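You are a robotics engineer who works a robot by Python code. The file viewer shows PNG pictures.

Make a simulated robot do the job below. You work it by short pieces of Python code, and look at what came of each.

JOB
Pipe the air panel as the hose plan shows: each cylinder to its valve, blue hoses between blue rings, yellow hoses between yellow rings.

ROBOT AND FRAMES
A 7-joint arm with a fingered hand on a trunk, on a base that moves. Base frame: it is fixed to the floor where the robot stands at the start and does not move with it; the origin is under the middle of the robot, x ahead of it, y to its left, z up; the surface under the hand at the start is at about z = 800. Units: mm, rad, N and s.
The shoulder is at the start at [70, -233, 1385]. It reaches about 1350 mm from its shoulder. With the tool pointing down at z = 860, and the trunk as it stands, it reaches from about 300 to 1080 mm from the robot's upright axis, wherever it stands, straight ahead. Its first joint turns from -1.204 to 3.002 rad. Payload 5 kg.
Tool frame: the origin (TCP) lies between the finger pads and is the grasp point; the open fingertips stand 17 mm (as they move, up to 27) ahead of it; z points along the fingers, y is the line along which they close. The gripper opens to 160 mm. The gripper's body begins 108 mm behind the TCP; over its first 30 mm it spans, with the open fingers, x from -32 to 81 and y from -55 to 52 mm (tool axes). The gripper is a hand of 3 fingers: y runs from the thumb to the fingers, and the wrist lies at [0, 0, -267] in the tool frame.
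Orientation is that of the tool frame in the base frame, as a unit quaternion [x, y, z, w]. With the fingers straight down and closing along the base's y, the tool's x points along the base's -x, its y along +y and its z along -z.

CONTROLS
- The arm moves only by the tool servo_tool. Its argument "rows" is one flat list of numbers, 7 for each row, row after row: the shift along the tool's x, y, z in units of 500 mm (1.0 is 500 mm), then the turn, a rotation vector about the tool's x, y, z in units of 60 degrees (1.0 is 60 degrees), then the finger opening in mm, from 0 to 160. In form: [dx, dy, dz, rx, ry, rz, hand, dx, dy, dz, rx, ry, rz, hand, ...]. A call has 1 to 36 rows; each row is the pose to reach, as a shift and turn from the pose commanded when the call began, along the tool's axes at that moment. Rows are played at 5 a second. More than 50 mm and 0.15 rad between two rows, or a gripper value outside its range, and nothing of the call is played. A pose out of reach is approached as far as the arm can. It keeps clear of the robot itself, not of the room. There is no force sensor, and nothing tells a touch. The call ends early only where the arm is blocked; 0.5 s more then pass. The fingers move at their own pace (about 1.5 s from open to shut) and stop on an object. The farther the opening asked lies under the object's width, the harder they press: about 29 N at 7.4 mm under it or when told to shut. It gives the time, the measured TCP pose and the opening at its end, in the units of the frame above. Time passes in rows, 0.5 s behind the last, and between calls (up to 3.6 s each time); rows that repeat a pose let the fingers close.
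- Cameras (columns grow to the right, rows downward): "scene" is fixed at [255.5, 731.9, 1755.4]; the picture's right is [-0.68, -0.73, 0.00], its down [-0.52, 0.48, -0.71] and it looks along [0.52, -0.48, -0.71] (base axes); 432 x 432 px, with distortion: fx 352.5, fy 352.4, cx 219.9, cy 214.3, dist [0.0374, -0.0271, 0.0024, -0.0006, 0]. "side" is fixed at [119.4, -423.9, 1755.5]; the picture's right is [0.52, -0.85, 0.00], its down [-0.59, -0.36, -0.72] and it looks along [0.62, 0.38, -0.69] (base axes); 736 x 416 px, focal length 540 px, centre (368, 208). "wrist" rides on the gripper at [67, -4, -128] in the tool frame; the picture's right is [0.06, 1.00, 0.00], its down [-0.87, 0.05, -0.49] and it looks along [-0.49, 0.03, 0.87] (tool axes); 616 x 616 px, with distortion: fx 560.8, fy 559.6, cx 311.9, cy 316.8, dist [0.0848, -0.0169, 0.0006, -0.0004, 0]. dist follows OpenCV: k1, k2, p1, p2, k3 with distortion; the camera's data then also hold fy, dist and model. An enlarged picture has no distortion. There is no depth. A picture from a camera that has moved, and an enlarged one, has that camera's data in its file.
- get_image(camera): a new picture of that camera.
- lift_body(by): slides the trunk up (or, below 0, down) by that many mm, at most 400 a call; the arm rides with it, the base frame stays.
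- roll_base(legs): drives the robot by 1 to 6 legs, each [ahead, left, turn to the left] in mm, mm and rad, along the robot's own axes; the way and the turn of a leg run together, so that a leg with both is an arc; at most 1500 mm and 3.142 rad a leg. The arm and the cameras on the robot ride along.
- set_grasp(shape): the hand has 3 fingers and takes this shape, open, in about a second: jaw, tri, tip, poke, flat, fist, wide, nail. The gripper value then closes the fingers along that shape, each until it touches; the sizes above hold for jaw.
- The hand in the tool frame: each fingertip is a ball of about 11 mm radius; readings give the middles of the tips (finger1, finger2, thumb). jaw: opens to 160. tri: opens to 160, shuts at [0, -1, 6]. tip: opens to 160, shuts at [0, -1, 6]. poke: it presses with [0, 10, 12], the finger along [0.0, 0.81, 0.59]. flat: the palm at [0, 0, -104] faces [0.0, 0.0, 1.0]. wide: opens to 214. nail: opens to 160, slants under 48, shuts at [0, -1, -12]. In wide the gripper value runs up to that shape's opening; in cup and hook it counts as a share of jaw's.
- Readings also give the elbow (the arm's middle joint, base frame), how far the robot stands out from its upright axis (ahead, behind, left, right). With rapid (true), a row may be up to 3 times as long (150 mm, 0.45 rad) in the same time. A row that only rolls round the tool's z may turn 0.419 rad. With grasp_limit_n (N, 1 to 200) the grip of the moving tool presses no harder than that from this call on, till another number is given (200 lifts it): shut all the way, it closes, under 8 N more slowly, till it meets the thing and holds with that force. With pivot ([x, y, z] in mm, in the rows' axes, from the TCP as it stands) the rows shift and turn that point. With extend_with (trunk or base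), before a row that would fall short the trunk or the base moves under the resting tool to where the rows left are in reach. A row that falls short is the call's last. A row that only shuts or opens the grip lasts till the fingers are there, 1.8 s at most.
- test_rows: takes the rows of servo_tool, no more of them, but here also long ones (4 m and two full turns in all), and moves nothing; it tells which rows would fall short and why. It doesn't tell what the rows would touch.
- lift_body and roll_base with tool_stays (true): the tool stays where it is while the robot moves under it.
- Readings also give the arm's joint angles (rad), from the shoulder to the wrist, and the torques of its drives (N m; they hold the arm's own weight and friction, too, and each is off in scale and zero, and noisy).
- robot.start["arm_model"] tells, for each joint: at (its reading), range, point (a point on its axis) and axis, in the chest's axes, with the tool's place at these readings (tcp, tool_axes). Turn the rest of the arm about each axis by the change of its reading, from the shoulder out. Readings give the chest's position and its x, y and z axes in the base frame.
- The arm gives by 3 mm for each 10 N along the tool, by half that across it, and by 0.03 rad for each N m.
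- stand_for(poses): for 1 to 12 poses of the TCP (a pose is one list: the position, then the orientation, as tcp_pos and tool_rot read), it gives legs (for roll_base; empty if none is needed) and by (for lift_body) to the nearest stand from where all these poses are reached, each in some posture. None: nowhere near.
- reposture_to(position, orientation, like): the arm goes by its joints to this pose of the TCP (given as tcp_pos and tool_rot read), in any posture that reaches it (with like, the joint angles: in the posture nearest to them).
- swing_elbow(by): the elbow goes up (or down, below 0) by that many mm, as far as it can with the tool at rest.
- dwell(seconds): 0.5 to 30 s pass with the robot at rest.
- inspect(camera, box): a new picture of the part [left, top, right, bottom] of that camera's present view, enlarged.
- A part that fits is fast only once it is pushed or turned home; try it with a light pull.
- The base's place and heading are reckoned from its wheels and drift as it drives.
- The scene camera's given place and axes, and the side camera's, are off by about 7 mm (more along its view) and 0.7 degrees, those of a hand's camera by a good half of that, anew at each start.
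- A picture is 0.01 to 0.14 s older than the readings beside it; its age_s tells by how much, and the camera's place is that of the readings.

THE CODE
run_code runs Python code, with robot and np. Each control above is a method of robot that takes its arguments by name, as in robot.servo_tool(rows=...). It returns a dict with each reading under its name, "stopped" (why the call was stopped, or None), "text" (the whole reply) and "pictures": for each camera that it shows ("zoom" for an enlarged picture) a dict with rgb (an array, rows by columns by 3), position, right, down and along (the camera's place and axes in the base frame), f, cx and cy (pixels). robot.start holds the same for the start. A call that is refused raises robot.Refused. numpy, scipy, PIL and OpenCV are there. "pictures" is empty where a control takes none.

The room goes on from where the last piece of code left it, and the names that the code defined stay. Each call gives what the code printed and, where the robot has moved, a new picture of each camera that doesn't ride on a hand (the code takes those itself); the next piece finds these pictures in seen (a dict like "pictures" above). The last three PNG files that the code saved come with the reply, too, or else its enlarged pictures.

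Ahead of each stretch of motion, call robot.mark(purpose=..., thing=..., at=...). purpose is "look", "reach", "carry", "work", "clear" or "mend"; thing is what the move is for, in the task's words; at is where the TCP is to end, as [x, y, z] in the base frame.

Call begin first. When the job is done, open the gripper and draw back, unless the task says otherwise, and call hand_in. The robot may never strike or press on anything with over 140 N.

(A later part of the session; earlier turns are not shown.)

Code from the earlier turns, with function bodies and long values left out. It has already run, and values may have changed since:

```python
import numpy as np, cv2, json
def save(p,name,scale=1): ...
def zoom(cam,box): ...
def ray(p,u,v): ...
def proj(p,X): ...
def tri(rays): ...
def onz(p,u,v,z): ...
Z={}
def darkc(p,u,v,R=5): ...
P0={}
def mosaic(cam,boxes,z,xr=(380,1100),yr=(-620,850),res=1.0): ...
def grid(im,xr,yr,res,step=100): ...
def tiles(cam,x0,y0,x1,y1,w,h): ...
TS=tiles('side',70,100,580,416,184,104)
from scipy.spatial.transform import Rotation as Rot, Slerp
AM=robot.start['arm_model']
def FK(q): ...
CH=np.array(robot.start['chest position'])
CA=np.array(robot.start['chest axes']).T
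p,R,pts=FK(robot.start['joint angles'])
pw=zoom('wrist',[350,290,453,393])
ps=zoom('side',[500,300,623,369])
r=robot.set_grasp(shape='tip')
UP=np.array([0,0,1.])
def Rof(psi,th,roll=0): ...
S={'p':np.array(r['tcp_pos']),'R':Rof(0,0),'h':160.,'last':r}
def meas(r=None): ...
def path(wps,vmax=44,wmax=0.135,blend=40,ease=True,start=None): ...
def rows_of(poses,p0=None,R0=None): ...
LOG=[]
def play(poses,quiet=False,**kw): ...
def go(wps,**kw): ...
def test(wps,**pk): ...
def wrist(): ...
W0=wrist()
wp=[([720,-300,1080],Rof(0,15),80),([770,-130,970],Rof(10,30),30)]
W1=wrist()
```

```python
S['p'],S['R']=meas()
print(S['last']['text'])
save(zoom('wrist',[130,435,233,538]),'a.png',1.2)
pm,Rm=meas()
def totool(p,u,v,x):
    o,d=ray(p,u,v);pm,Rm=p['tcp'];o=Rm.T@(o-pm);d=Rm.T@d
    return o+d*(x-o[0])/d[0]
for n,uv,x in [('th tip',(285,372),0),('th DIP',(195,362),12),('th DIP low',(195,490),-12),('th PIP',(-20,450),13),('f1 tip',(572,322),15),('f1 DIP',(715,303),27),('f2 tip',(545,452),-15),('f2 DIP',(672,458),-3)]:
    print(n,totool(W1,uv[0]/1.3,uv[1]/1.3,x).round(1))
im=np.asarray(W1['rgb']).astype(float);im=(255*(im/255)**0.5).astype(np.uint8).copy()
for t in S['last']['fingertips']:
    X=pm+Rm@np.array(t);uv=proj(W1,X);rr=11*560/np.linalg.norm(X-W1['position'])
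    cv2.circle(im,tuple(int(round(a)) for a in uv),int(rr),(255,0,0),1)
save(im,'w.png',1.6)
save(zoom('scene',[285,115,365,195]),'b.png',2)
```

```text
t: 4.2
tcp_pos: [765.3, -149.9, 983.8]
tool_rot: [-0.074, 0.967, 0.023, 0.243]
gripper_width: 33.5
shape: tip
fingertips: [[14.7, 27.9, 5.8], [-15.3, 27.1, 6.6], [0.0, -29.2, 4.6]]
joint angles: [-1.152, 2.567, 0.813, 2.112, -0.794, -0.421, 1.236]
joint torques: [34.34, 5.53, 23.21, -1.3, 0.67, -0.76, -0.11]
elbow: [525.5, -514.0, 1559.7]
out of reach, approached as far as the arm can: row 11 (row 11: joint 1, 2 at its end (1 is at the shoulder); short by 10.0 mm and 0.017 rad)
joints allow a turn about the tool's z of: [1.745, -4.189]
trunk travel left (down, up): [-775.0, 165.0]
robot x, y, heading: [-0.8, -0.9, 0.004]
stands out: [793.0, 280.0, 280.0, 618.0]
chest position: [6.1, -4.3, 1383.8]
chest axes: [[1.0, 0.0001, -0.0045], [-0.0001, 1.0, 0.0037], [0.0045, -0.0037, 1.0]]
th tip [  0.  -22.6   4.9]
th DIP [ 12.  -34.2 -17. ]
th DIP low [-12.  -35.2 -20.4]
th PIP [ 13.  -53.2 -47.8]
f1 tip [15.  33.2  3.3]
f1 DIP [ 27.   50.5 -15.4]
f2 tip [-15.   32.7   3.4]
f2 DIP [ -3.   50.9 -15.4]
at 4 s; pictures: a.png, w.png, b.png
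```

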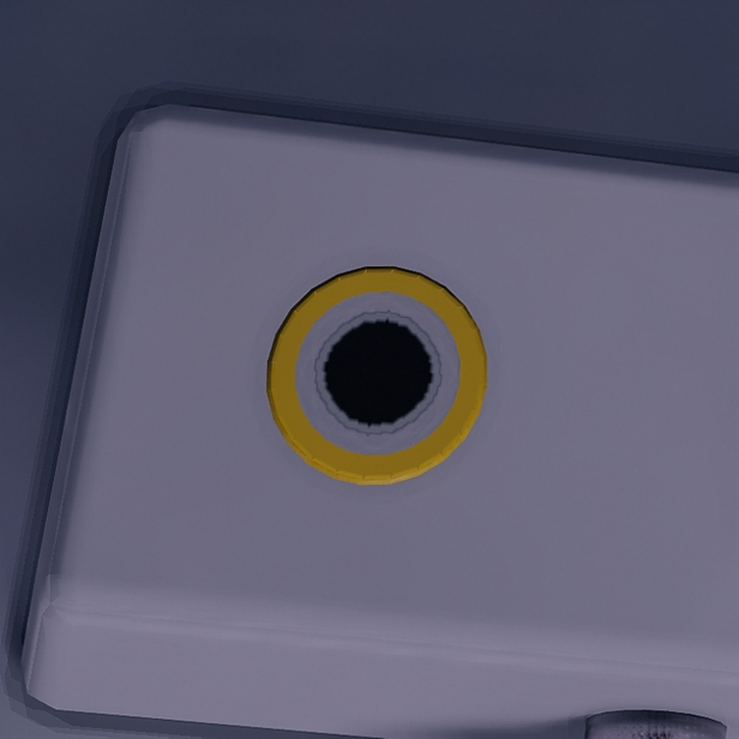

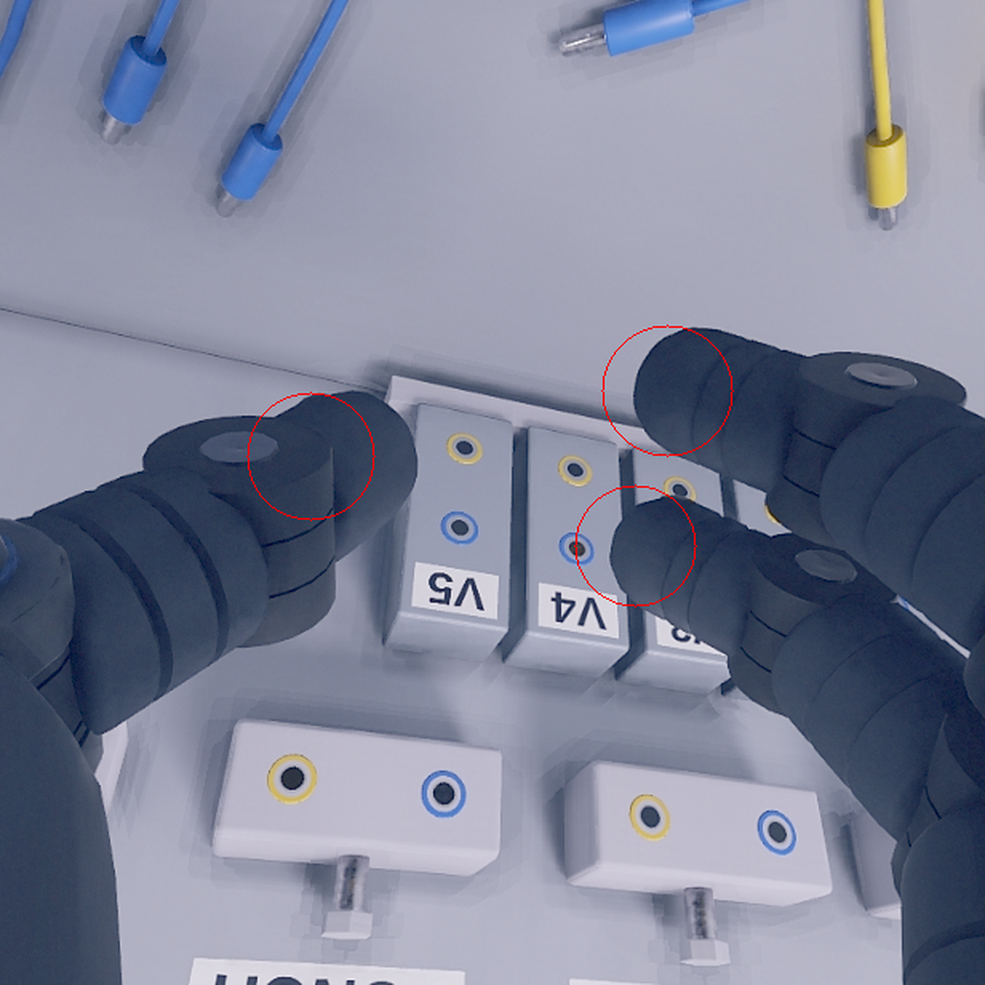

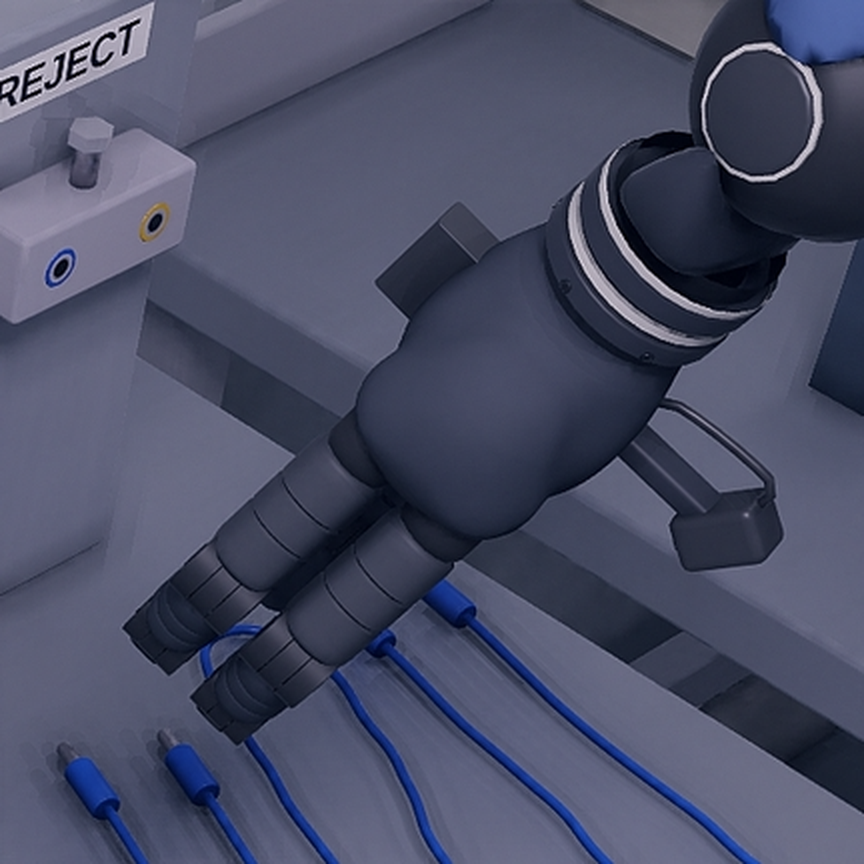

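```python
RNG=np.array(AM['range'])
def RB(psi,th=57,gam=28): return Rof(psi,th)@Rot.from_rotvec([0,0,np.radians(gam)]).as_matrix()
AX=[np.array(a)/np.linalg.norm(a) for a in AM['axis']];PT=[np.array(a,float) for a in AM['point']];Q0=np.array(AM['at'])
TA=np.array(AM['tool_axes']).T;TC0=np.array(AM['tcp'],float)
def rodr(a,t):
    K=np.array([[0,-a[2],a[1]],[a[2],0,-a[0]],[-a[1],a[0],0]]);return np.eye(3)+np.sin(t)*K+(1-np.cos(t))*K@K
def FKJ(q):
    R=np.eye(3);t=np.zeros(3);ps=[];ax=[]
    for i in range(7):
        ps.append(R@PT[i]+t);ax.append(R@AX[i]);Ri=rodr(AX[i],q[i]-Q0[i]);t=R@(PT[i]-Ri@PT[i])+t;R=R@Ri
    p=R@TC0+t;ps=np.array(ps);ax=np.array(ax)
    return p,R@TA,ps,np.vstack([np.cross(ax,p-ps).T/300,ax.T])
def IK(p,R,q,ch,iters=60,center=0.08):
    q=np.array(q,float);mid=RNG.mean(1);half=(RNG[:,1]-RNG[:,0])/2
    for it in range(iters):
        pp,RR,ps,J=FKJ(q);e=np.r_[(p-ch-pp)/300,Rot.from_matrix(R@RR.T).as_rotvec()]
        n=np.linalg.norm(e)
        if n>0.4:e*=0.4/n
        Ji=J.T@np.linalg.inv(J@J.T+1e-3*np.eye(6));g=-((q-mid)/half)**5/half
        q=np.clip(q+Ji@e+(center*5 if it<iters-6 else 0)*(np.eye(7)-Ji@J)@g,RNG[:,0],RNG[:,1])
    pp,RR,ps,J=FKJ(q);e=np.r_[(p-ch-pp)/300,Rot.from_matrix(R@RR.T).as_rotvec()]
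    return q,np.linalg.norm(e),float(np.min(np.minimum(q-RNG[:,0],RNG[:,1]-q))),ps[3]+ch
G0={'Y5':((825,-20),33),'Y3':((646,214),148),'Y4':((768,292),70),'Y2':((680,406),178),'Y1':((880,520),-97),'B1':((758,490),-78),'B2':((790,-115),-66),'B3':((865,-227),-22),'B4':((660,-240),152),'B5':((853,-379),-10)}
keys={k:(np.array([*v[0],812.]),RB(v[1])) for k,v in G0.items()}
for n in ['V1y','V5y','FORMb','REJECTy']: keys[n]=(P0[n]-np.array([25,-2.5,-5]),RB(-6))
rng=np.random.default_rng(0)
def best(p,R,ch,n=8):
    out=[]
    for k in range(n):
        q0=np.array([0.8,0.6,-0.8,1.5,0,0,0])+rng.uniform(-1,1,7)*np.array([.5,.4,.8,.3,1.2,1.3,2.8])
        q,e,m,el=IK(p,R,q0,ch,iters=40)
        if e<0.01 and q[1]<1.57 and el[2]>950: out.append((m,q,el))
    return max(out,key=lambda t:t[0]) if out else None
for b in [(0,0,1385),(100,400,1385),(120,480,1385)]:
    print(b)
    for k,(p,R) in keys.items():
        o=best(p,R,np.array(b)+[5,-8,0])
        print('  ',k,None if o is None else (round(o[0],2),o[1].round(2).tolist(),o[2].round().tolist()))
```

```text
(0, 0, 1385)
   Y5 (0.68, [0.41, 0.58, -0.83, 1.83, -0.3, -0.66, -0.22], [288.0, -522.0, 955.0])
   Y3 (0.44, [1.36, 0.04, -2.02, 1.07, -0.95, 1.02, -0.94], [617.0, -222.0, 1254.0])
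   Y4 (0.74, [1.08, 0.34, -1.69, 1.56, -0.24, -0.21, 0.08], [548.0, -385.0, 1129.0])
   Y2 None
   Y1 None
   B1 None
   B2 None
   B3 (0.64, [0.68, 0.64, -1.34, 1.76, 0.83, -1.31, -0.24], [374.0, -542.0, 1027.0])
   B4 (0.07, [1.55, 0.4, -2.5, 1.18, -1.09, 1.26, -1.57], [596.0, -430.0, 1347.0])
   B5 (0.68, [0.87, 1.01, -1.54, 1.84, 0.16, -0.96, 0.46], [323.0, -692.0, 1179.0])
   V1y (0.71, [1.09, 0.35, -1.59, 1.59, -0.37, -1.3, 0.92], [550.0, -393.0, 1140.0])
   V5y (0.74, [0.54, 0.54, -0.98, 1.77, 0.35, -1.15, -0.27], [348.0, -496.0, 973.0])
   FORMb (0.48, [1.0, 0.08, -1.28, 1.48, -0.05, -1.49, 0.31], [549.0, -242.0, 1091.0])
   REJECTy (0.54, [0.73, 0.9, -0.88, 1.98, -0.56, -1.09, 0.62], [335.0, -658.0, 1129.0])
(100, 400, 1385)
   Y5 (0.67, [-0.15, 0.93, -0.11, 1.85, -0.57, -0.12, -0.25], [159.0, -285.0, 1050.0])
   Y3 (0.39, [1.46, 0.65, -2.17, 1.56, -1.04, 0.91, -1.25], [632.0, -149.0, 1317.0])
   Y4 (0.62, [0.29, 0.83, -0.63, 1.9, -0.8, -0.05, -0.39], [314.0, -234.0, 1019.0])
   Y2 (0.12, [1.55, 0.01, -2.44, 1.26, -1.1, 1.18, -1.53], [732.0, 187.0, 1348.0])
   Y1 None
   B1 None
   B2 (0.18, [0.63, 0.98, -1.3, 1.91, 0.32, -1.82, 0.74], [381.0, -283.0, 1120.0])
   B3 (0.69, [0.78, 1.3, -1.53, 1.83, 0.2, -0.83, 0.6], [302.0, -366.0, 1261.0])
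   B4 None
   B5 (0.93, [-0.2, 0.81, 0.27, 1.58, -0.46, -0.38, -0.16], [132.0, -248.0, 1008.0])
   V1y (0.56, [0.91, 1.05, -1.53, 1.95, 0.09, -0.98, 0.46], [417.0, -304.0, 1200.0])
   V5y (0.65, [0.06, 1.05, -0.38, 1.87, -0.18, -0.67, 0.16], [223.0, -315.0, 1099.0])
   FORMb (0.47, [1.38, 0.76, -1.71, 2.05, -0.94, -1.19, 1.53], [595.0, -195.0, 1305.0])
   REJECTy (0.71, [-0.08, 0.94, 0.31, 1.81, -0.75, -0.54, 0.13], [183.0, -294.0, 1064.0])
(120, 480, 1385)
   Y5 (0.73, [-0.24, 1.06, -0.07, 1.79, -0.5, 0.04, -0.22], [161.0, -243.0, 1110.0])
   Y3 (0.34, [1.47, 0.74, -2.21, 1.56, -1.13, 0.91, -1.4], [621.0, -111.0, 1325.0])
   Y4 (0.62, [0.17, 0.91, -0.5, 1.89, -0.84, 0.06, -0.44], [287.0, -188.0, 1042.0])
   Y2 (0.13, [1.56, 0.14, -2.43, 1.38, -1.14, 1.09, -1.59], [750.0, 192.0, 1355.0])
   Y1 None
   B1 None
   B2 (0.31, [0.28, 1.02, -0.78, 1.91, -0.24, -1.7, 1.03], [306.0, -219.0, 1092.0])
   B3 (0.75, [0.66, 1.38, -1.42, 1.76, 0.19, -0.69, 0.61], [284.0, -299.0, 1281.0])
   B4 None
   B5 (0.98, [-0.18, 1.34, -0.39, 1.47, 0.02, -0.14, 0.37], [200.0, -298.0, 1242.0])
   V1y (0.56, [0.0, 0.69, -0.19, 1.95, -0.19, -0.87, -0.19], [230.0, -110.0, 953.0])
   V5y (0.7, [-0.05, 1.15, -0.31, 1.81, -0.17, -0.53, 0.21], [215.0, -262.0, 1147.0])
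   FORMb (0.4, [1.17, 0.97, -1.49, 2.11, -0.65, -1.17, 1.09], [513.0, -197.0, 1257.0])
   REJECTy (0.8, [-0.23, 1.11, 0.33, 1.71, -0.63, -0.35, 0.19], [170.0, -263.0, 1147.0])
at 4 s; pictures: none, as the robot has not moved
```

```python
def RA(psi,th=0,beta=26):
    return Rof(psi,th)@Rot.from_rotvec([0,0,-np.radians(beta)]).as_matrix()
print(RA(0).round(2), RA(0).T@np.array([1,0,0]))
keys={k:(np.array([*v[0],817.]),RA(v[1])) for k,v in G0.items()}
for n in ['V1y','V5y','FORMb','REJECTy']: keys[n]=(P0[n]-np.array([25,-2.5,-10]),RA(-6,10 if n[0]=='V' else 0))
b=(30,280,1385);ch=np.array(b)+[5,-8,0]
for k,(p,R) in keys.items():
    o=best(p,R,ch)
    print('  ',k,None if o is None else (round(o[0],2),o[1].round(2).tolist(),o[2].round().tolist()))
pm,Rm=meas()
qa,e,m,el=IK(pm,Rm,S['last']['joint angles'],ch);print(qa.round(2),e,m,el.round())
for tgt,R in [((760,-40,1000),RA(33)),((700,-60,1050),RA(33))]:
    qb=best(np.array(tgt),R,ch)[1];print(qb.round(2))
    for t in np.linspace(0,1,7): print('   ',(FKJ(qa+(qb-qa)*t)[0]+ch).round())
```

```text
[[-0.9  -0.44  0.  ]
 [-0.44  0.9   0.  ]
 [ 0.    0.   -1.  ]] [-0.89879405 -0.43837115  0.        ]
   Y5 (0.39, [1.58, 0.69, -2.07, 1.57, -1.08, 0.01, -0.14], [556.0, -284.0, 1377.0])
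   Y3 (0.41, [1.61, 0.42, -2.12, 1.96, -1.06, -0.16, -1.55], [626.0, -155.0, 1388.0])
   Y4 (0.37, [1.57, 0.26, -2.04, 1.62, -1.1, -0.02, -0.33], [651.0, -68.0, 1372.0])
   Y2 (0.41, [1.6, 0.08, -2.08, 1.7, -1.06, -0.03, -1.96], [663.0, 35.0, 1386.0])
   Y1 (0.2, [1.44, -0.2, -1.89, 0.85, -1.26, 0.1, 2.32], [638.0, 192.0, 1303.0])
   B1 (0.29, [1.51, -0.05, -1.96, 1.36, -1.17, 0.03, 2.33], [658.0, 109.0, 1341.0])
   B2 (0.3, [1.5, 0.87, -1.93, 1.61, -1.16, -0.06, 1.44], [488.0, -361.0, 1349.0])
   B3 (0.32, [1.5, 0.85, -1.94, 1.3, -1.15, 0.07, 0.4], [495.0, -353.0, 1348.0])
   B4 (0.39, [1.61, 1.16, -2.12, 1.83, -1.08, -0.1, -2.47], [355.0, -456.0, 1382.0])
   B5 (0.3, [1.46, 0.94, -1.9, 1.11, -1.16, 0.13, -0.08], [457.0, -387.0, 1338.0])
   V1y (0.36, [1.56, 0.57, -1.93, 1.44, -1.11, -0.1, 0.53], [594.0, -225.0, 1370.0])
   V5y (0.35, [1.51, 0.82, -1.85, 1.44, -1.12, -0.11, 0.26], [508.0, -341.0, 1355.0])
   FORMb (0.33, [1.82, 0.22, -2.15, 1.27, -1.13, 0.39, 0.71], [643.0, -47.0, 1506.0])
   REJECTy (0.27, [1.88, 0.83, -2.26, 1.25, -1.2, 0.35, 0.05], [487.0, -350.0, 1491.0])
[-0.85  2.16  0.34  2.09 -0.49 -0.26  0.7 ] 7.941922412475627e-16 0.29815710532013084 [ 367. -412. 1576.]
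[ 1.91  0.81 -2.14  1.87 -1.2   0.13 -0.01]
    [ 765. -150.  984.]
    [ 696. -336. 1006.]
    [ 634. -357.  943.]
    [ 640. -246.  874.]
    [678. -96. 863.]
    [714.  -8. 905.]
    [ 760.  -40. 1000.]
[ 2.04  0.9  -2.18  2.03 -1.24  0.16  0.04]
    [ 765. -150.  984.]
    [ 692. -324. 1016.]
    [ 629. -337.  968.]
    [ 629. -227.  915.]
    [655. -88. 915.]
    [676. -16. 960.]
    [ 700.  -60. 1050.]
at 4 s; pictures: none, as the robot has not moved
```

```python
Z['w1']=[zoom('wrist',b) for b in ([130,435,233,538],[225,445,328,548],[355,460,458,563],[435,470,538,573],[240,250,343,353],[310,265,413,368])]
for z in Z['w1']: z['tcp']=meas()
for k in ('w0a','w0b','w0c'): Z[k]['tcp']=W0['tcp']
robot.mark(purpose='reach',thing='yellow hose, first end',at=[820,-20,817])
r=robot.roll_base(legs=[[80,300,0]],tool_stays=True);print(r['text']);S['last']=r
r=robot.lift_body(by=110,tool_stays=True);print(r['text']);S['last']=r
S['p'],S['R']=meas()
W2=wrist();save(W2,'w.png')
```

```text
t: 10.9
tcp_pos: [770.1, -146.3, 983.8]
tool_rot: [-0.075, 0.967, 0.023, 0.243]
gripper_width: 33.6
shape: tip
fingertips: [[14.7, 27.9, 5.8], [-15.3, 27.1, 6.6], [0.0, -29.2, 4.6]]
joint angles: [-0.913, 1.895, 0.576, 2.18, -0.756, -0.337, 0.595]
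joint torques: [21.17, 18.77, 24.57, -0.03, 1.33, -0.47, -0.24]
elbow: [332.4, -458.7, 1478.8]
trunk travel left (down, up): [-774.0, 166.0]
robot x, y, heading: [81.7, 299.4, -0.001]
stands out: [713.0, 280.0, 280.0, 864.0]
chest position: [87.9, 293.4, 1383.4]
chest axes: [[1.0, 0.003, -0.0032], [-0.003, 1.0, 0.0053], [0.0032, -0.0053, 1.0]]
t: 13.3
tcp_pos: [770.3, -147.9, 984.5]
tool_rot: [-0.075, 0.967, 0.023, 0.243]
gripper_width: 33.6
shape: tip
fingertips: [[14.7, 27.9, 5.8], [-15.3, 27.1, 6.6], [0.0, -29.2, 4.6]]
joint angles: [-1.145, 1.96, 0.55, 2.098, -0.51, -0.426, 0.503]
joint torques: [23.13, 13.39, 23.43, 0.95, 1.41, -0.53, -0.15]
elbow: [380.2, -444.5, 1558.5]
trunk travel left (down, up): [-884.0, 56.0]
robot x, y, heading: [81.7, 299.3, -0.001]
stands out: [712.0, 280.0, 280.0, 853.0]
chest position: [88.7, 292.7, 1491.9]
chest axes: [[1.0, 0.0031, -0.0032], [-0.0031, 1.0, 0.0057], [0.0032, -0.0057, 1.0]]
at 13 s; pictures: scene, side, w.png
```

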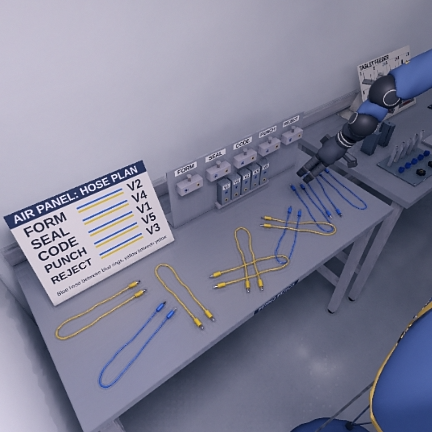

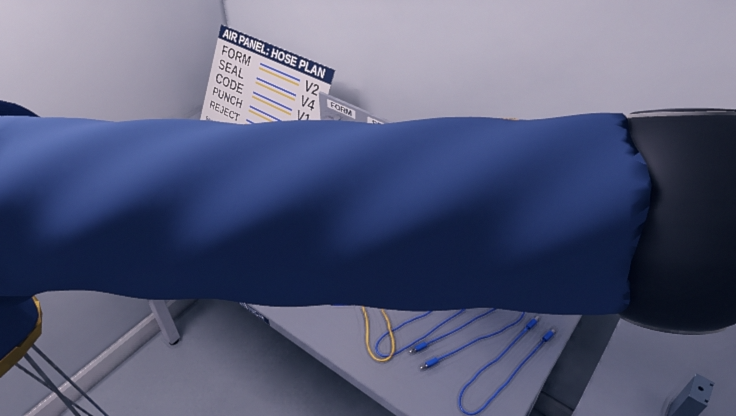

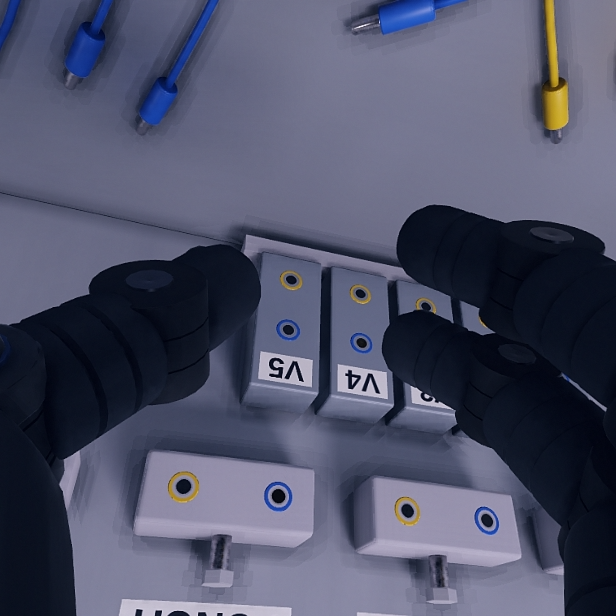

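```python
Z['w2']=[zoom('wrist',b) for b in ([130,435,233,538],[225,445,328,548],[355,460,458,563],[435,470,538,573],[240,250,343,353],[310,265,413,368])]
for z in Z['w2']: z['tcp']=meas()
ch=np.array(S['last']['chest position']);qa=np.array(S['last']['joint angles'])
for tgt,R in [((800,-35,940),RA(33)),((790,-45,980),RA(33))]:
  for q0 in ([2.0,1.0,-2.4,1.7,-0.8,0,0],[1.5,0.9,-2,1.7,-1,0,0],[1.0,0.9,-1.5,1.7,-1.1,-.3,0]):
    qb,e,m,el=IK(np.array(tgt),R,q0,ch,center=0);print(qb.round(2),round(e,3),round(m,2),el.round())
    print('   ',[(FKJ(qa+(qb-qa)*t)[0]+ch).round().tolist() for t in np.linspace(0,1,7)])
```

```text
[ 1.81  0.72 -2.42  1.81 -0.86  0.04 -0.01] 0.0 0.15 [ 588. -282. 1576.]
    [[767.0, -147.0, 994.0], [696.0, -303.0, 985.0], [639.0, -289.0, 908.0], [646.0, -146.0, 838.0], [679.0, 14.0, 824.0], [719.0, 71.0, 851.0], [800.0, -35.0, 940.0]]
[ 1.59  0.84 -2.04  1.78 -1.12 -0.07 -0.11] 0.0 0.35 [ 555. -328. 1488.]
    [[767.0, -147.0, 994.0], [707.0, -309.0, 997.0], [649.0, -332.0, 938.0], [645.0, -236.0, 867.0], [683.0, -98.0, 840.0], [732.0, -11.0, 864.0], [800.0, -35.0, 940.0]]
[ 1.24  0.89 -1.51  1.74 -1.41 -0.23 -0.2 ] 0.0 0.06 [ 518. -345. 1373.]
    [[767.0, -147.0, 994.0], [719.0, -313.0, 1006.0], [660.0, -366.0, 964.0], [644.0, -314.0, 899.0], [677.0, -201.0, 860.0], [734.0, -90.0, 874.0], [800.0, -35.0, 940.0]]
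[ 1.88  0.76 -2.42  1.86 -0.9   0.05 -0.01] 0.0 0.15 [ 568. -300. 1600.]
    [[767.0, -147.0, 994.0], [699.0, -298.0, 992.0], [645.0, -283.0, 924.0], [653.0, -144.0, 863.0], [685.0, 9.0, 856.0], [720.0, 61.0, 888.0], [790.0, -45.0, 980.0]]
[ 1.64  0.88 -2.03  1.84 -1.17 -0.05 -0.1 ] 0.0 0.3 [ 538. -344. 1509.]
    [[767.0, -147.0, 994.0], [709.0, -303.0, 1004.0], [653.0, -325.0, 953.0], [651.0, -233.0, 891.0], [686.0, -102.0, 872.0], [731.0, -20.0, 901.0], [790.0, -45.0, 980.0]]
[ 1.27  0.92 -1.48  1.8  -1.46 -0.2  -0.17] 0.0 0.01 [ 508. -359. 1392.]
    [[767.0, -147.0, 994.0], [720.0, -306.0, 1012.0], [663.0, -356.0, 978.0], [648.0, -306.0, 921.0], [679.0, -199.0, 891.0], [731.0, -95.0, 911.0], [790.0, -45.0, 980.0]]
at 13 s; pictures: 117_zoom.png, 118_zoom.png, 119_zoom.png
```

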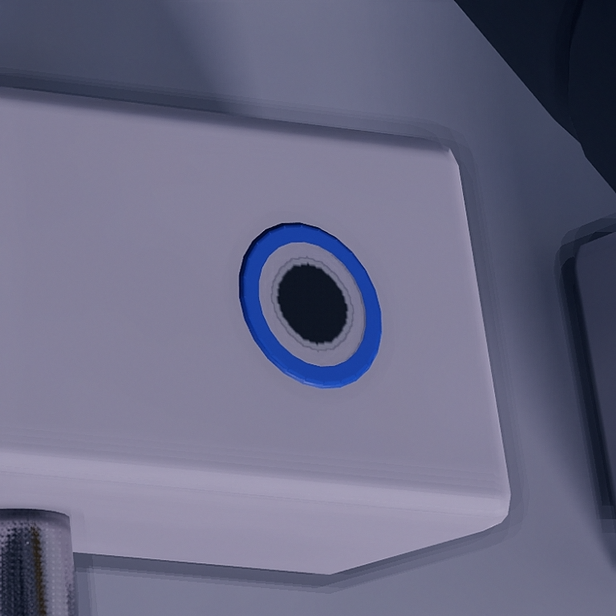

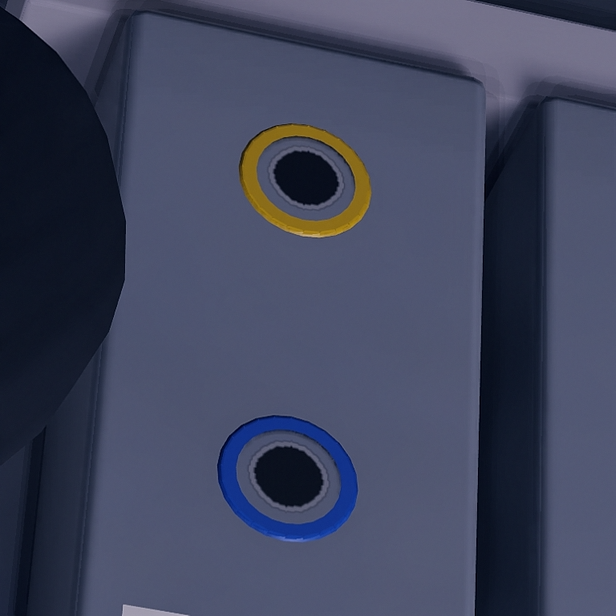

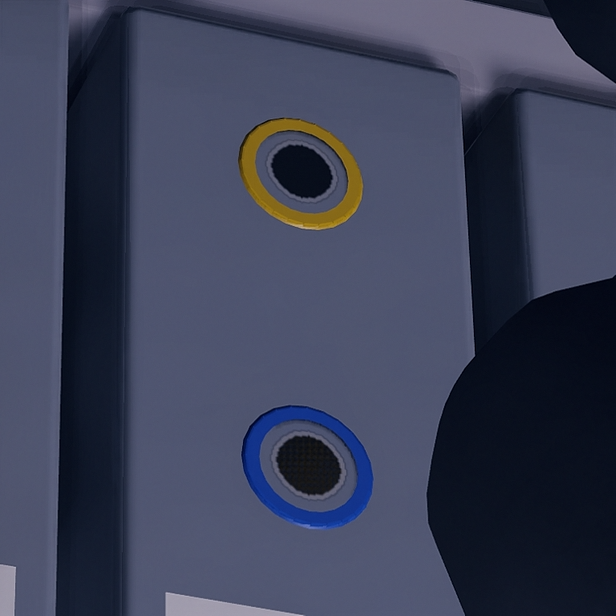

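```python
tgt=np.array([750.,-55,990]);R=RA(33)
qb,e,m,el=IK(tgt,R,[1.5,0.9,-2,1.7,-1,0,0],ch,center=0);print(qb.round(2))
try:
    r=robot.reposture_to(position=tgt.tolist(),orientation=Rot.from_matrix(R).as_quat().tolist(),like=qb.tolist());print(r['text']);S['last']=r;S['p'],S['R']=tgt,R
    W3=wrist();save(W3,'w.png',1.3)
except robot.Refused as ex: print('refused',ex)
```

```text
[ 1.66  0.94 -2.03  1.94 -1.19 -0.08 -0.07]
t: 27.1
tcp_pos: [750.3, -55.7, 989.7]
tool_rot: [-0.49, 0.871, 0.001, 0.002]
gripper_width: 33.6
shape: tip
fingertips: [[14.7, 27.9, 5.8], [-15.3, 27.1, 6.6], [0.0, -29.2, 4.6]]
joint angles: [1.625, 0.962, -1.965, 1.951, -1.229, -0.106, -0.056]
joint torques: [30.81, -0.62, 26.73, 1.15, 0.31, -0.2, -0.39]
elbow: [511.1, -371.9, 1497.7]
trunk travel left (down, up): [-884.0, 56.0]
robot x, y, heading: [81.7, 299.3, -0.001]
stands out: [743.0, 280.0, 280.0, 775.0]
chest position: [89.3, 293.1, 1493.4]
chest axes: [[1.0, 0.0031, -0.0041], [-0.0031, 1.0, 0.0049], [0.0041, -0.0049, 1.0]]
at 27 s; pictures: scene, side, w.png
```

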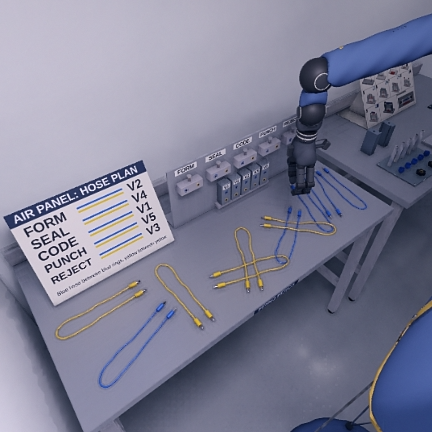

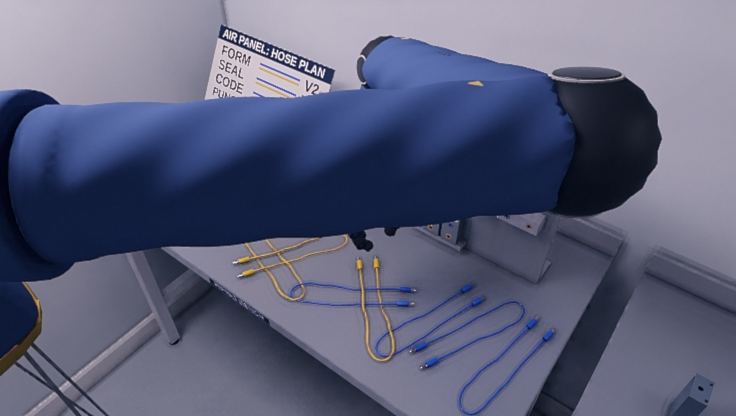

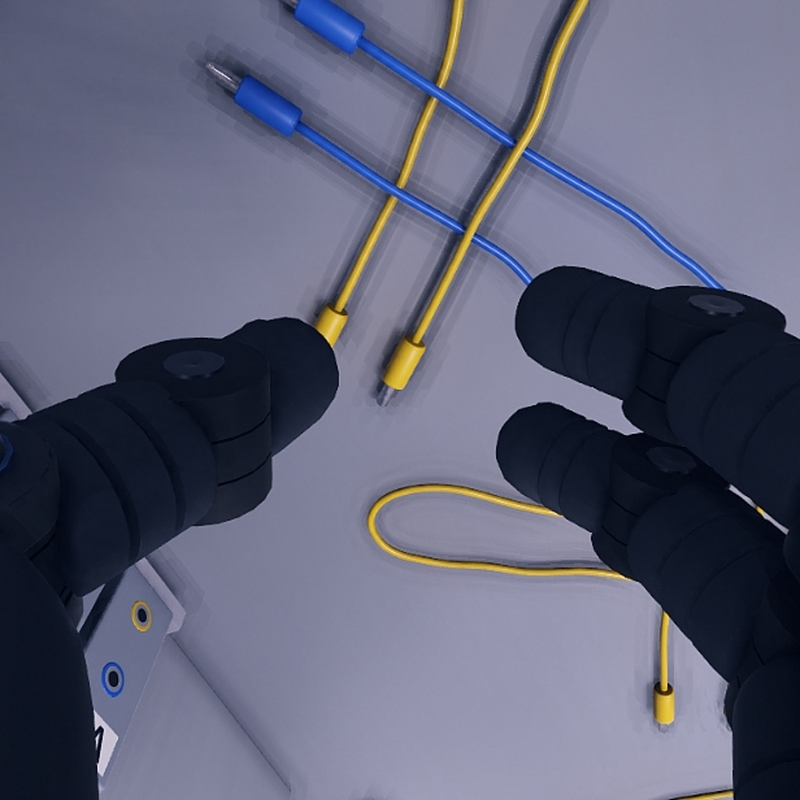

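```python
xr=(580,900);yr=(-280,350)
m=mosaic('side',TS,803,xr,yr,res=0.4);save(m,'m1.png')
Z['w3']=[zoom('wrist',b) for b in ([45,445,148,548],[250,230,353,333],[150,10,253,113],[460,480,563,583])]
for z in Z['w3']: z['tcp']=meas()
save(zoom('wrist',[270,30,460,220]),'a.png')
save(Z['w3'][1],'b.png')
```

```text
at 27 s; pictures: m1.png, a.png, b.png
```

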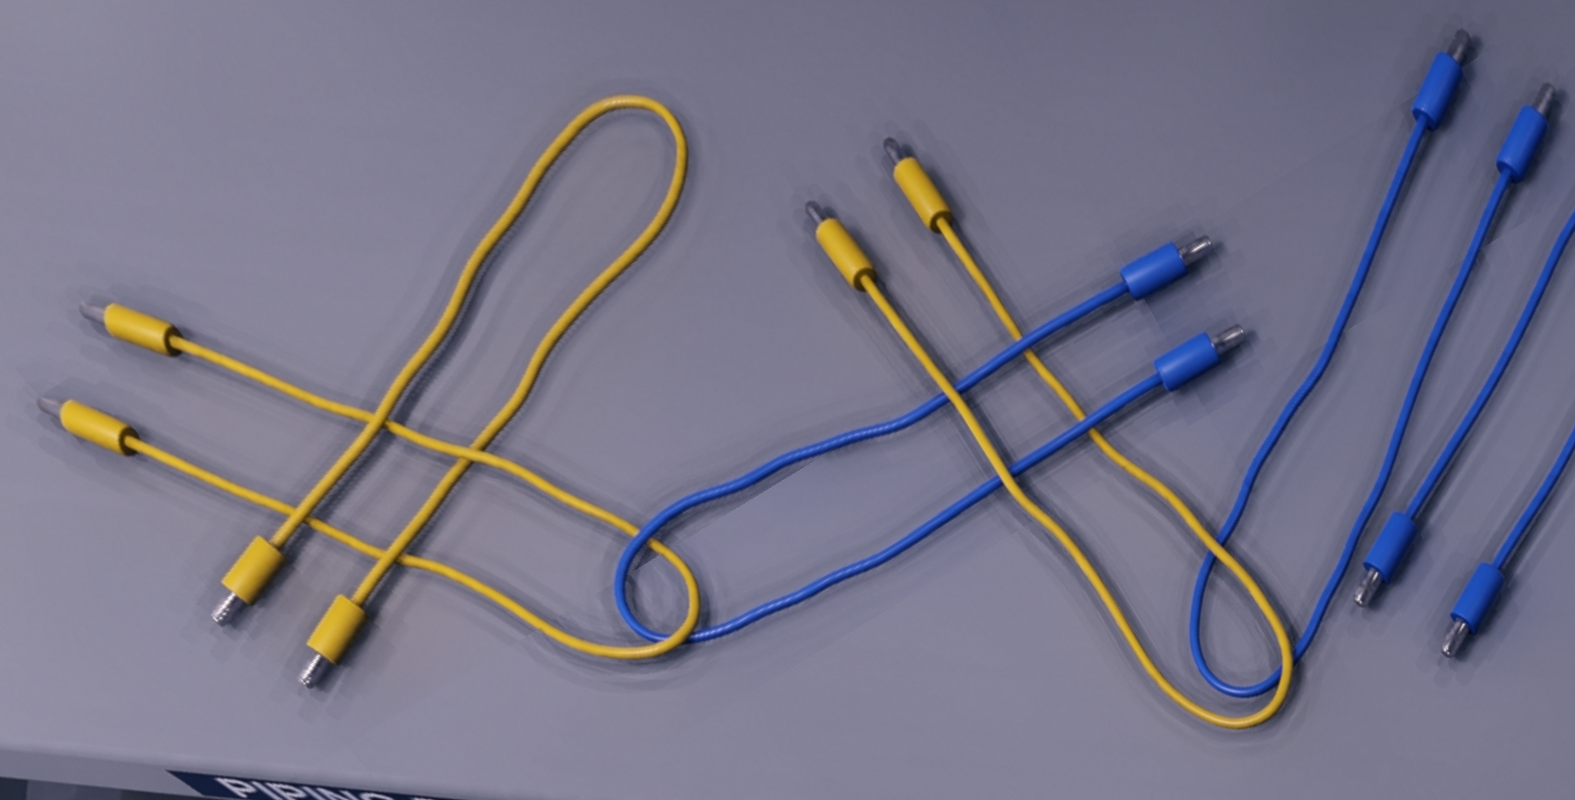

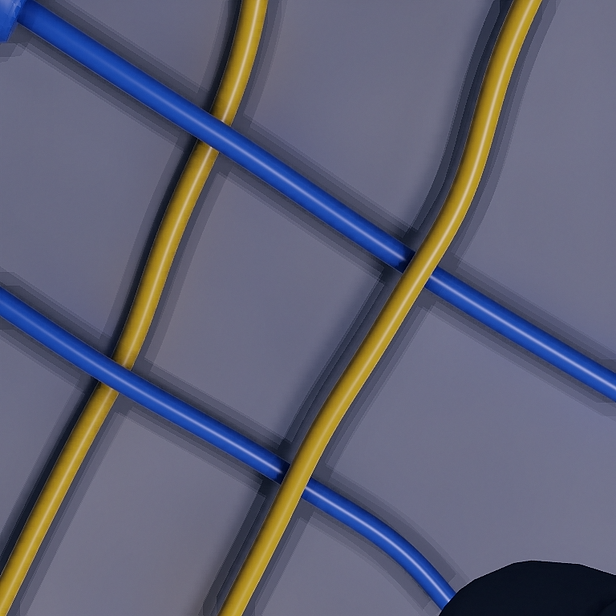

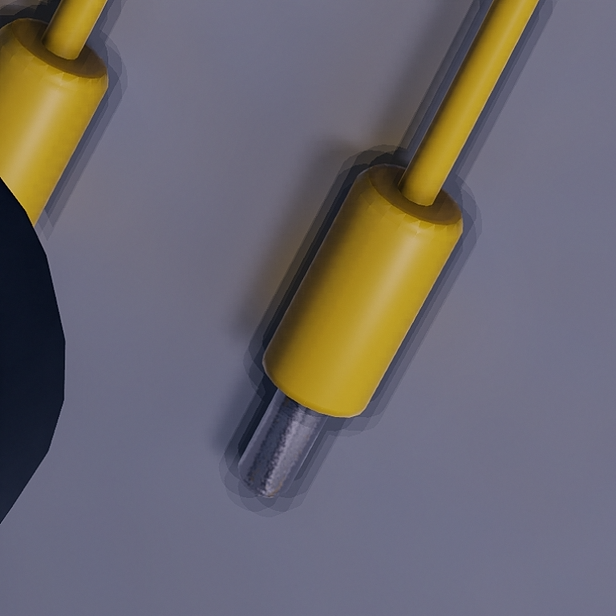

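```python
def camR(p): 
    M=np.stack([p['right'],p['down'],p['along']],1).astype(float);u,s,vt=np.linalg.svd(M);return u@vt
def corr(p,cal,old=None):
    """apply camera-frame correction cal=(t3,r3); old=(dx,dy,dyaw) maps first-stand frame to the present one"""
    q=dict(p);R=camR(p);pos=np.array(p['position'],float)+R@cal[:3];R=R@Rot.from_rotvec(cal[3:6]).as_matrix()
    if old is not None:
        Q=Rot.from_rotvec([0,0,old[2]]).as_matrix();c=np.array([800,-150,0.]);pos=Q@(pos-c)+c+[old[0],old[1],0];R=Q@R
    q['position']=pos;q['right'],q['down'],q['along']=R.T;return q
def ports(pp):
    x0,y0,z0,yaw,hb,hc=pp[:6];L=np.array([-np.sin(yaw),np.cos(yaw),0]);o=np.array([x0,y0,z0]);D={}
    for i,n in enumerate(['FORM','SEAL','CODE','PUNCH','REJECT']):
        for c,s in (('b',24),('y',-24)): D[n+c]=o+L*(240-120*i+s)+UP*hc
    for i in range(5):
        D[f'V{i+1}b']=o+L*(96-48*i)+UP*hb;D[f'V{i+1}y']=o+L*(96-48*i)
    return D
def chroma(im,col):
    im=cv2.GaussianBlur(np.asarray(im).astype(np.float32),(0,0),1.0);s=im.sum(2)+12
    if col=='y': return ((im[...,0]+im[...,1])/2-im[...,2])/s,im
    return (im[...,2]-(im[...,0]+im[...,1])/2)/s,im
def cmask(im,col):
    c,im=chroma(im,col)
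    return (c>0.09) if col=='y' else ((c>0.235)&(im[...,2]>55))
def findring(z,col,uv,rad):
    """centre of the dark disc inside a coloured ring near uv; rad = ring radius px"""
    m=cmask(z['rgb'],col).astype(np.uint8)
    cs,hi=cv2.findContours(m,cv2.RETR_CCOMP,cv2.CHAIN_APPROX_NONE);bestc=None
    for i,c in enumerate(cs):
        if hi[0][i][3]<0 or len(c)<20: continue
        e=cv2.fitEllipse(c);a=max(e[1])/2
        if not 0.55*rad<a<0.95*rad: continue
        if abs(cv2.contourArea(c)/(np.pi*e[1][0]*e[1][1]/4)-1)>0.03: continue
        d=np.hypot(e[0][0]-uv[0],e[0][1]-uv[1])
        if d<2.2*rad and (bestc is None or d<bestc[0]): bestc=(d,e)
    if bestc is None: return None
    e=bestc[1];mk=np.zeros(m.shape,np.uint8);cv2.ellipse(mk,(e[0],(e[1][0]*.88,e[1][1]*.88),e[2]),1,-1)
    g=cv2.GaussianBlur(np.asarray(z['rgb']).astype(np.float32).mean(2),(0,0),1);v=g[mk>0];lo,hi_=np.percentile(v,15),np.percentile(v,80)
    w=np.clip(((hi_-g)/(hi_-lo)-0.3)/0.4,0,1)*mk;yy,xx=np.mgrid[:m.shape[0],:m.shape[1]]
    c=np.array([(w*xx).sum(),(w*yy).sum()])/w.sum()
    if np.hypot(*(c-e[0]))>0.15*rad: return None
    return c
PP=np.array([949,-45,854.6,-0.1034,37.8,137.])
CAL=np.array([-6,0,0,0,0,0.]);OLD=np.array([5,2,0.])
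OBS=[]
def addobs(z,tag,old=False,lst=None):
    q=corr(z,CAL,OLD if old else None);h,w=z['rgb'].shape[:2];n=0
    for nme,X in ports(PP).items():
        dep=(X-q['position'])@q['along']
        if dep<40: continue
        uv=proj(q,X);rad=8*z['f']/dep
        if -rad<uv[0]<w+rad and -rad<uv[1]<h+rad:
            c=findring(z,nme[-1],uv,rad)
            if c is not None:
                (OBS if lst is None else lst).append(dict(cam={k:v for k,v in z.items() if k!='rgb'},name=nme,uv=c,old=old,tag=tag));n+=1
    return n
for tag,zs,old in (('w0',[Z['w0a']],True),('w1',Z['w1'],True),('w2',Z['w2'],False),('w3',Z['w3'],False)):
    for z in zs: addobs(z,tag,old)
for o in OBS: print(o['tag'],o['name'],o['uv'].round(1),(proj(corr(o['cam'],CAL,OLD if o['old'] else None),ports(PP)[o['name']])-o['uv']).round(1))
```

```text
w0 REJECTb [570.  361.9] [-23.2 -31.1]
w0 REJECTy [248.6 326.8] [-26.  -33.5]
w1 PUNCHy [314.7 310.2] [-99.2  11.6]
w1 PUNCHb [314.5 309. ] [-78.6  11.3]
w1 CODEy [308.1 305.6] [-58.7  10.8]
w1 CODEb [306.1 303.3] [-50.8   9.8]
w1 V5b [283.8 477.1] [-69.5 -10.5]
w1 V5y [301.4 178.6] [-67.1 -17.1]
w1 V4b [303.6 465.7] [-58.1  -7.2]
w1 V4y [296.9 171.9] [-56.8 -13. ]
w2 PUNCHy [319.2 309.1] [-102.2   11.9]
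w2 PUNCHb [319.4 308.3] [-81.5  11.5]
w2 CODEy [313.5 305.4] [-62.   10.6]
w2 CODEb [312.  303.5] [-54.8   9.5]
w2 V5b [288.2 476. ] [-72.6 -10.6]
w2 V5y [305.7 177.5] [-70.3 -17.3]
w2 V4b [308.2 464.9] [-61.5  -7.2]
w2 V4y [301.4 171. ] [-60.2 -13. ]
w3 V1b [256.  461.9] [-49.4 -40.2]
w3 V1y [379.4 176.7] [-44.2 -43.7]
at 27 s; pictures: none, as the robot has not moved
```

```python
def perp(d):
    a=np.cross(UP,d);a/=np.linalg.norm(a);return a,np.cross(d,a)
ANG=np.linspace(0,2*np.pi,48,endpoint=False);CS=np.stack([np.cos(ANG),np.sin(ANG)],1)
PL={'r':6.0,'L':26.0,'tip':13.0}
def plugpts(c,d,r=None,L=None):
    r=r or PL['r'];L=L or PL['L'];a,b=perp(d);ring=CS@np.stack([a,b])
    return np.vstack([c+d*s*sg+ring*rr for sg in (1,-1) for s,rr in ((L/2-1,r),(L/2-.3,r-.3),(L/2,r-1))])
def hulldist(uv,pts):
    idx=cv2.convexHull(uv.astype(np.float32),returnPoints=False)[:,0];H=uv[idx]
    e=np.roll(H,-1,0)-H;n=np.stack([e[:,1],-e[:,0]],1);n/=np.linalg.norm(n,axis=1)[:,None]+1e-12
    if ((H.mean(0)-H[0])@n[0])>0:n=-n
    return (pts@n.T-(H*n).sum(1)).max(1)
def plugcontour(z,col,uv,pxmm,dark=True):
    m=cmask(z['rgb'],col).astype(np.uint8);m=cv2.morphologyEx(m,cv2.MORPH_CLOSE,np.ones((5,5),np.uint8))
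    cs,_=cv2.findContours(m,cv2.RETR_CCOMP,cv2.CHAIN_APPROX_NONE)
    for c in cs:
        if cv2.contourArea(c)<(4*pxmm)**2: cv2.drawContours(m,[c],-1,1 if cv2.contourArea(c,True)>0 else 0,-1)
    k=int(2*int(2.9*pxmm)+1);op=cv2.morphologyEx(m,cv2.MORPH_OPEN,cv2.getStructuringElement(cv2.MORPH_ELLIPSE,(k,k)))
    n,lab,st,ce=cv2.connectedComponentsWithStats(op)
    if n<2: return None
    i=1+np.argmin(np.linalg.norm(ce[1:]-uv,axis=1));body=(lab==i).astype(np.uint8)
    k2=int(2*int(0.9*pxmm)+1);near=cv2.dilate(body,np.ones((k2,k2),np.uint8))
    cs,_=cv2.findContours(m,cv2.RETR_LIST,cv2.CHAIN_APPROX_NONE);P=np.vstack([c[:,0] for c in cs])
    ok=near[P[:,1],P[:,0]]>0
    h,w=m.shape;ok&=(P[:,0]>2)&(P[:,0]<w-3)&(P[:,1]>2)&(P[:,1]<h-3)
    if dark:
        g=cv2.GaussianBlur(np.asarray(z['rgb']).astype(np.float32).max(2),(0,0),1.5);dk=((g<38)&(m==0)).astype(np.uint8)
        dk=cv2.morphologyEx(dk,cv2.MORPH_OPEN,cv2.getStructuringElement(cv2.MORPH_ELLIPSE,(k,k)))
        dk=cv2.dilate(dk,np.ones((k2+4,k2+4),np.uint8));ok&=dk[P[:,1],P[:,0]]==0
    P=P[ok].astype(float);return P[::max(1,len(P)//160)]
def dvec(psi,pit=0): return np.array([np.cos(psi)*np.cos(pit),np.sin(psi)*np.cos(pit),np.sin(pit)])
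def draw(z,q,c,d,P=None,extra=[]):
    im=(255*(np.asarray(z['rgb']).astype(float)/255)**0.7).astype(np.uint8).copy()
    H=cv2.convexHull(proj(q,plugpts(c,d)).astype(np.float32));cv2.polylines(im,[np.round(H*8).astype(np.int32)],True,(255,0,0),1,cv2.LINE_AA,3)
    a,b=perp(d);ring=CS@np.stack([a,b])*3.25
    H=cv2.convexHull(proj(q,np.vstack([c+d*PL['L']/2+ring,c+d*(PL['L']/2+PL['tip'])+ring])).astype(np.float32));cv2.polylines(im,[np.round(H*8).astype(np.int32)],True,(255,0,0),1,cv2.LINE_AA,3)
    if P is not None:
        for u,v in P: cv2.circle(im,(int(u),int(v)),1,(0,255,0),-1)
    for X in extra: cv2.drawMarker(im,tuple(int(round(t)) for t in proj(q,X)),(0,255,255),0,14,1)
    return im
# go on down toward the plug, and take the next picture there
robot.mark(purpose='reach',thing='yellow hose, first end',at=[797,10,817])
wp=[([785,5,870],RA(35),24)]
t=test(wp)
if 'fall short' not in t['text']: go(wp)
W4=wrist();save(W4,'w.png',1.3)
```

```text
every row is in reach
fingertips at the last pose, as now bent (base frame): [[753.0, 5.0, 864.0], [768.0, 32.0, 864.0], [810.0, -9.0, 865.0]]
t 28.6 rows 5 tcp [784.4   5.1 869.9] err [-0.6  0.1 -0.1] [ 0.001  -0.0017 -0.003 ] w 25.0 stopped None
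  q [1.475, 0.785, -2.007, 1.772, -1.086, -0.169, -0.098] tips [[15.5, 21.6, 5.7], [-14.8, 21.9, 6.8], [0.1, -23.8, 4.7]]
at 29 s; pictures: scene, side, w.png
```

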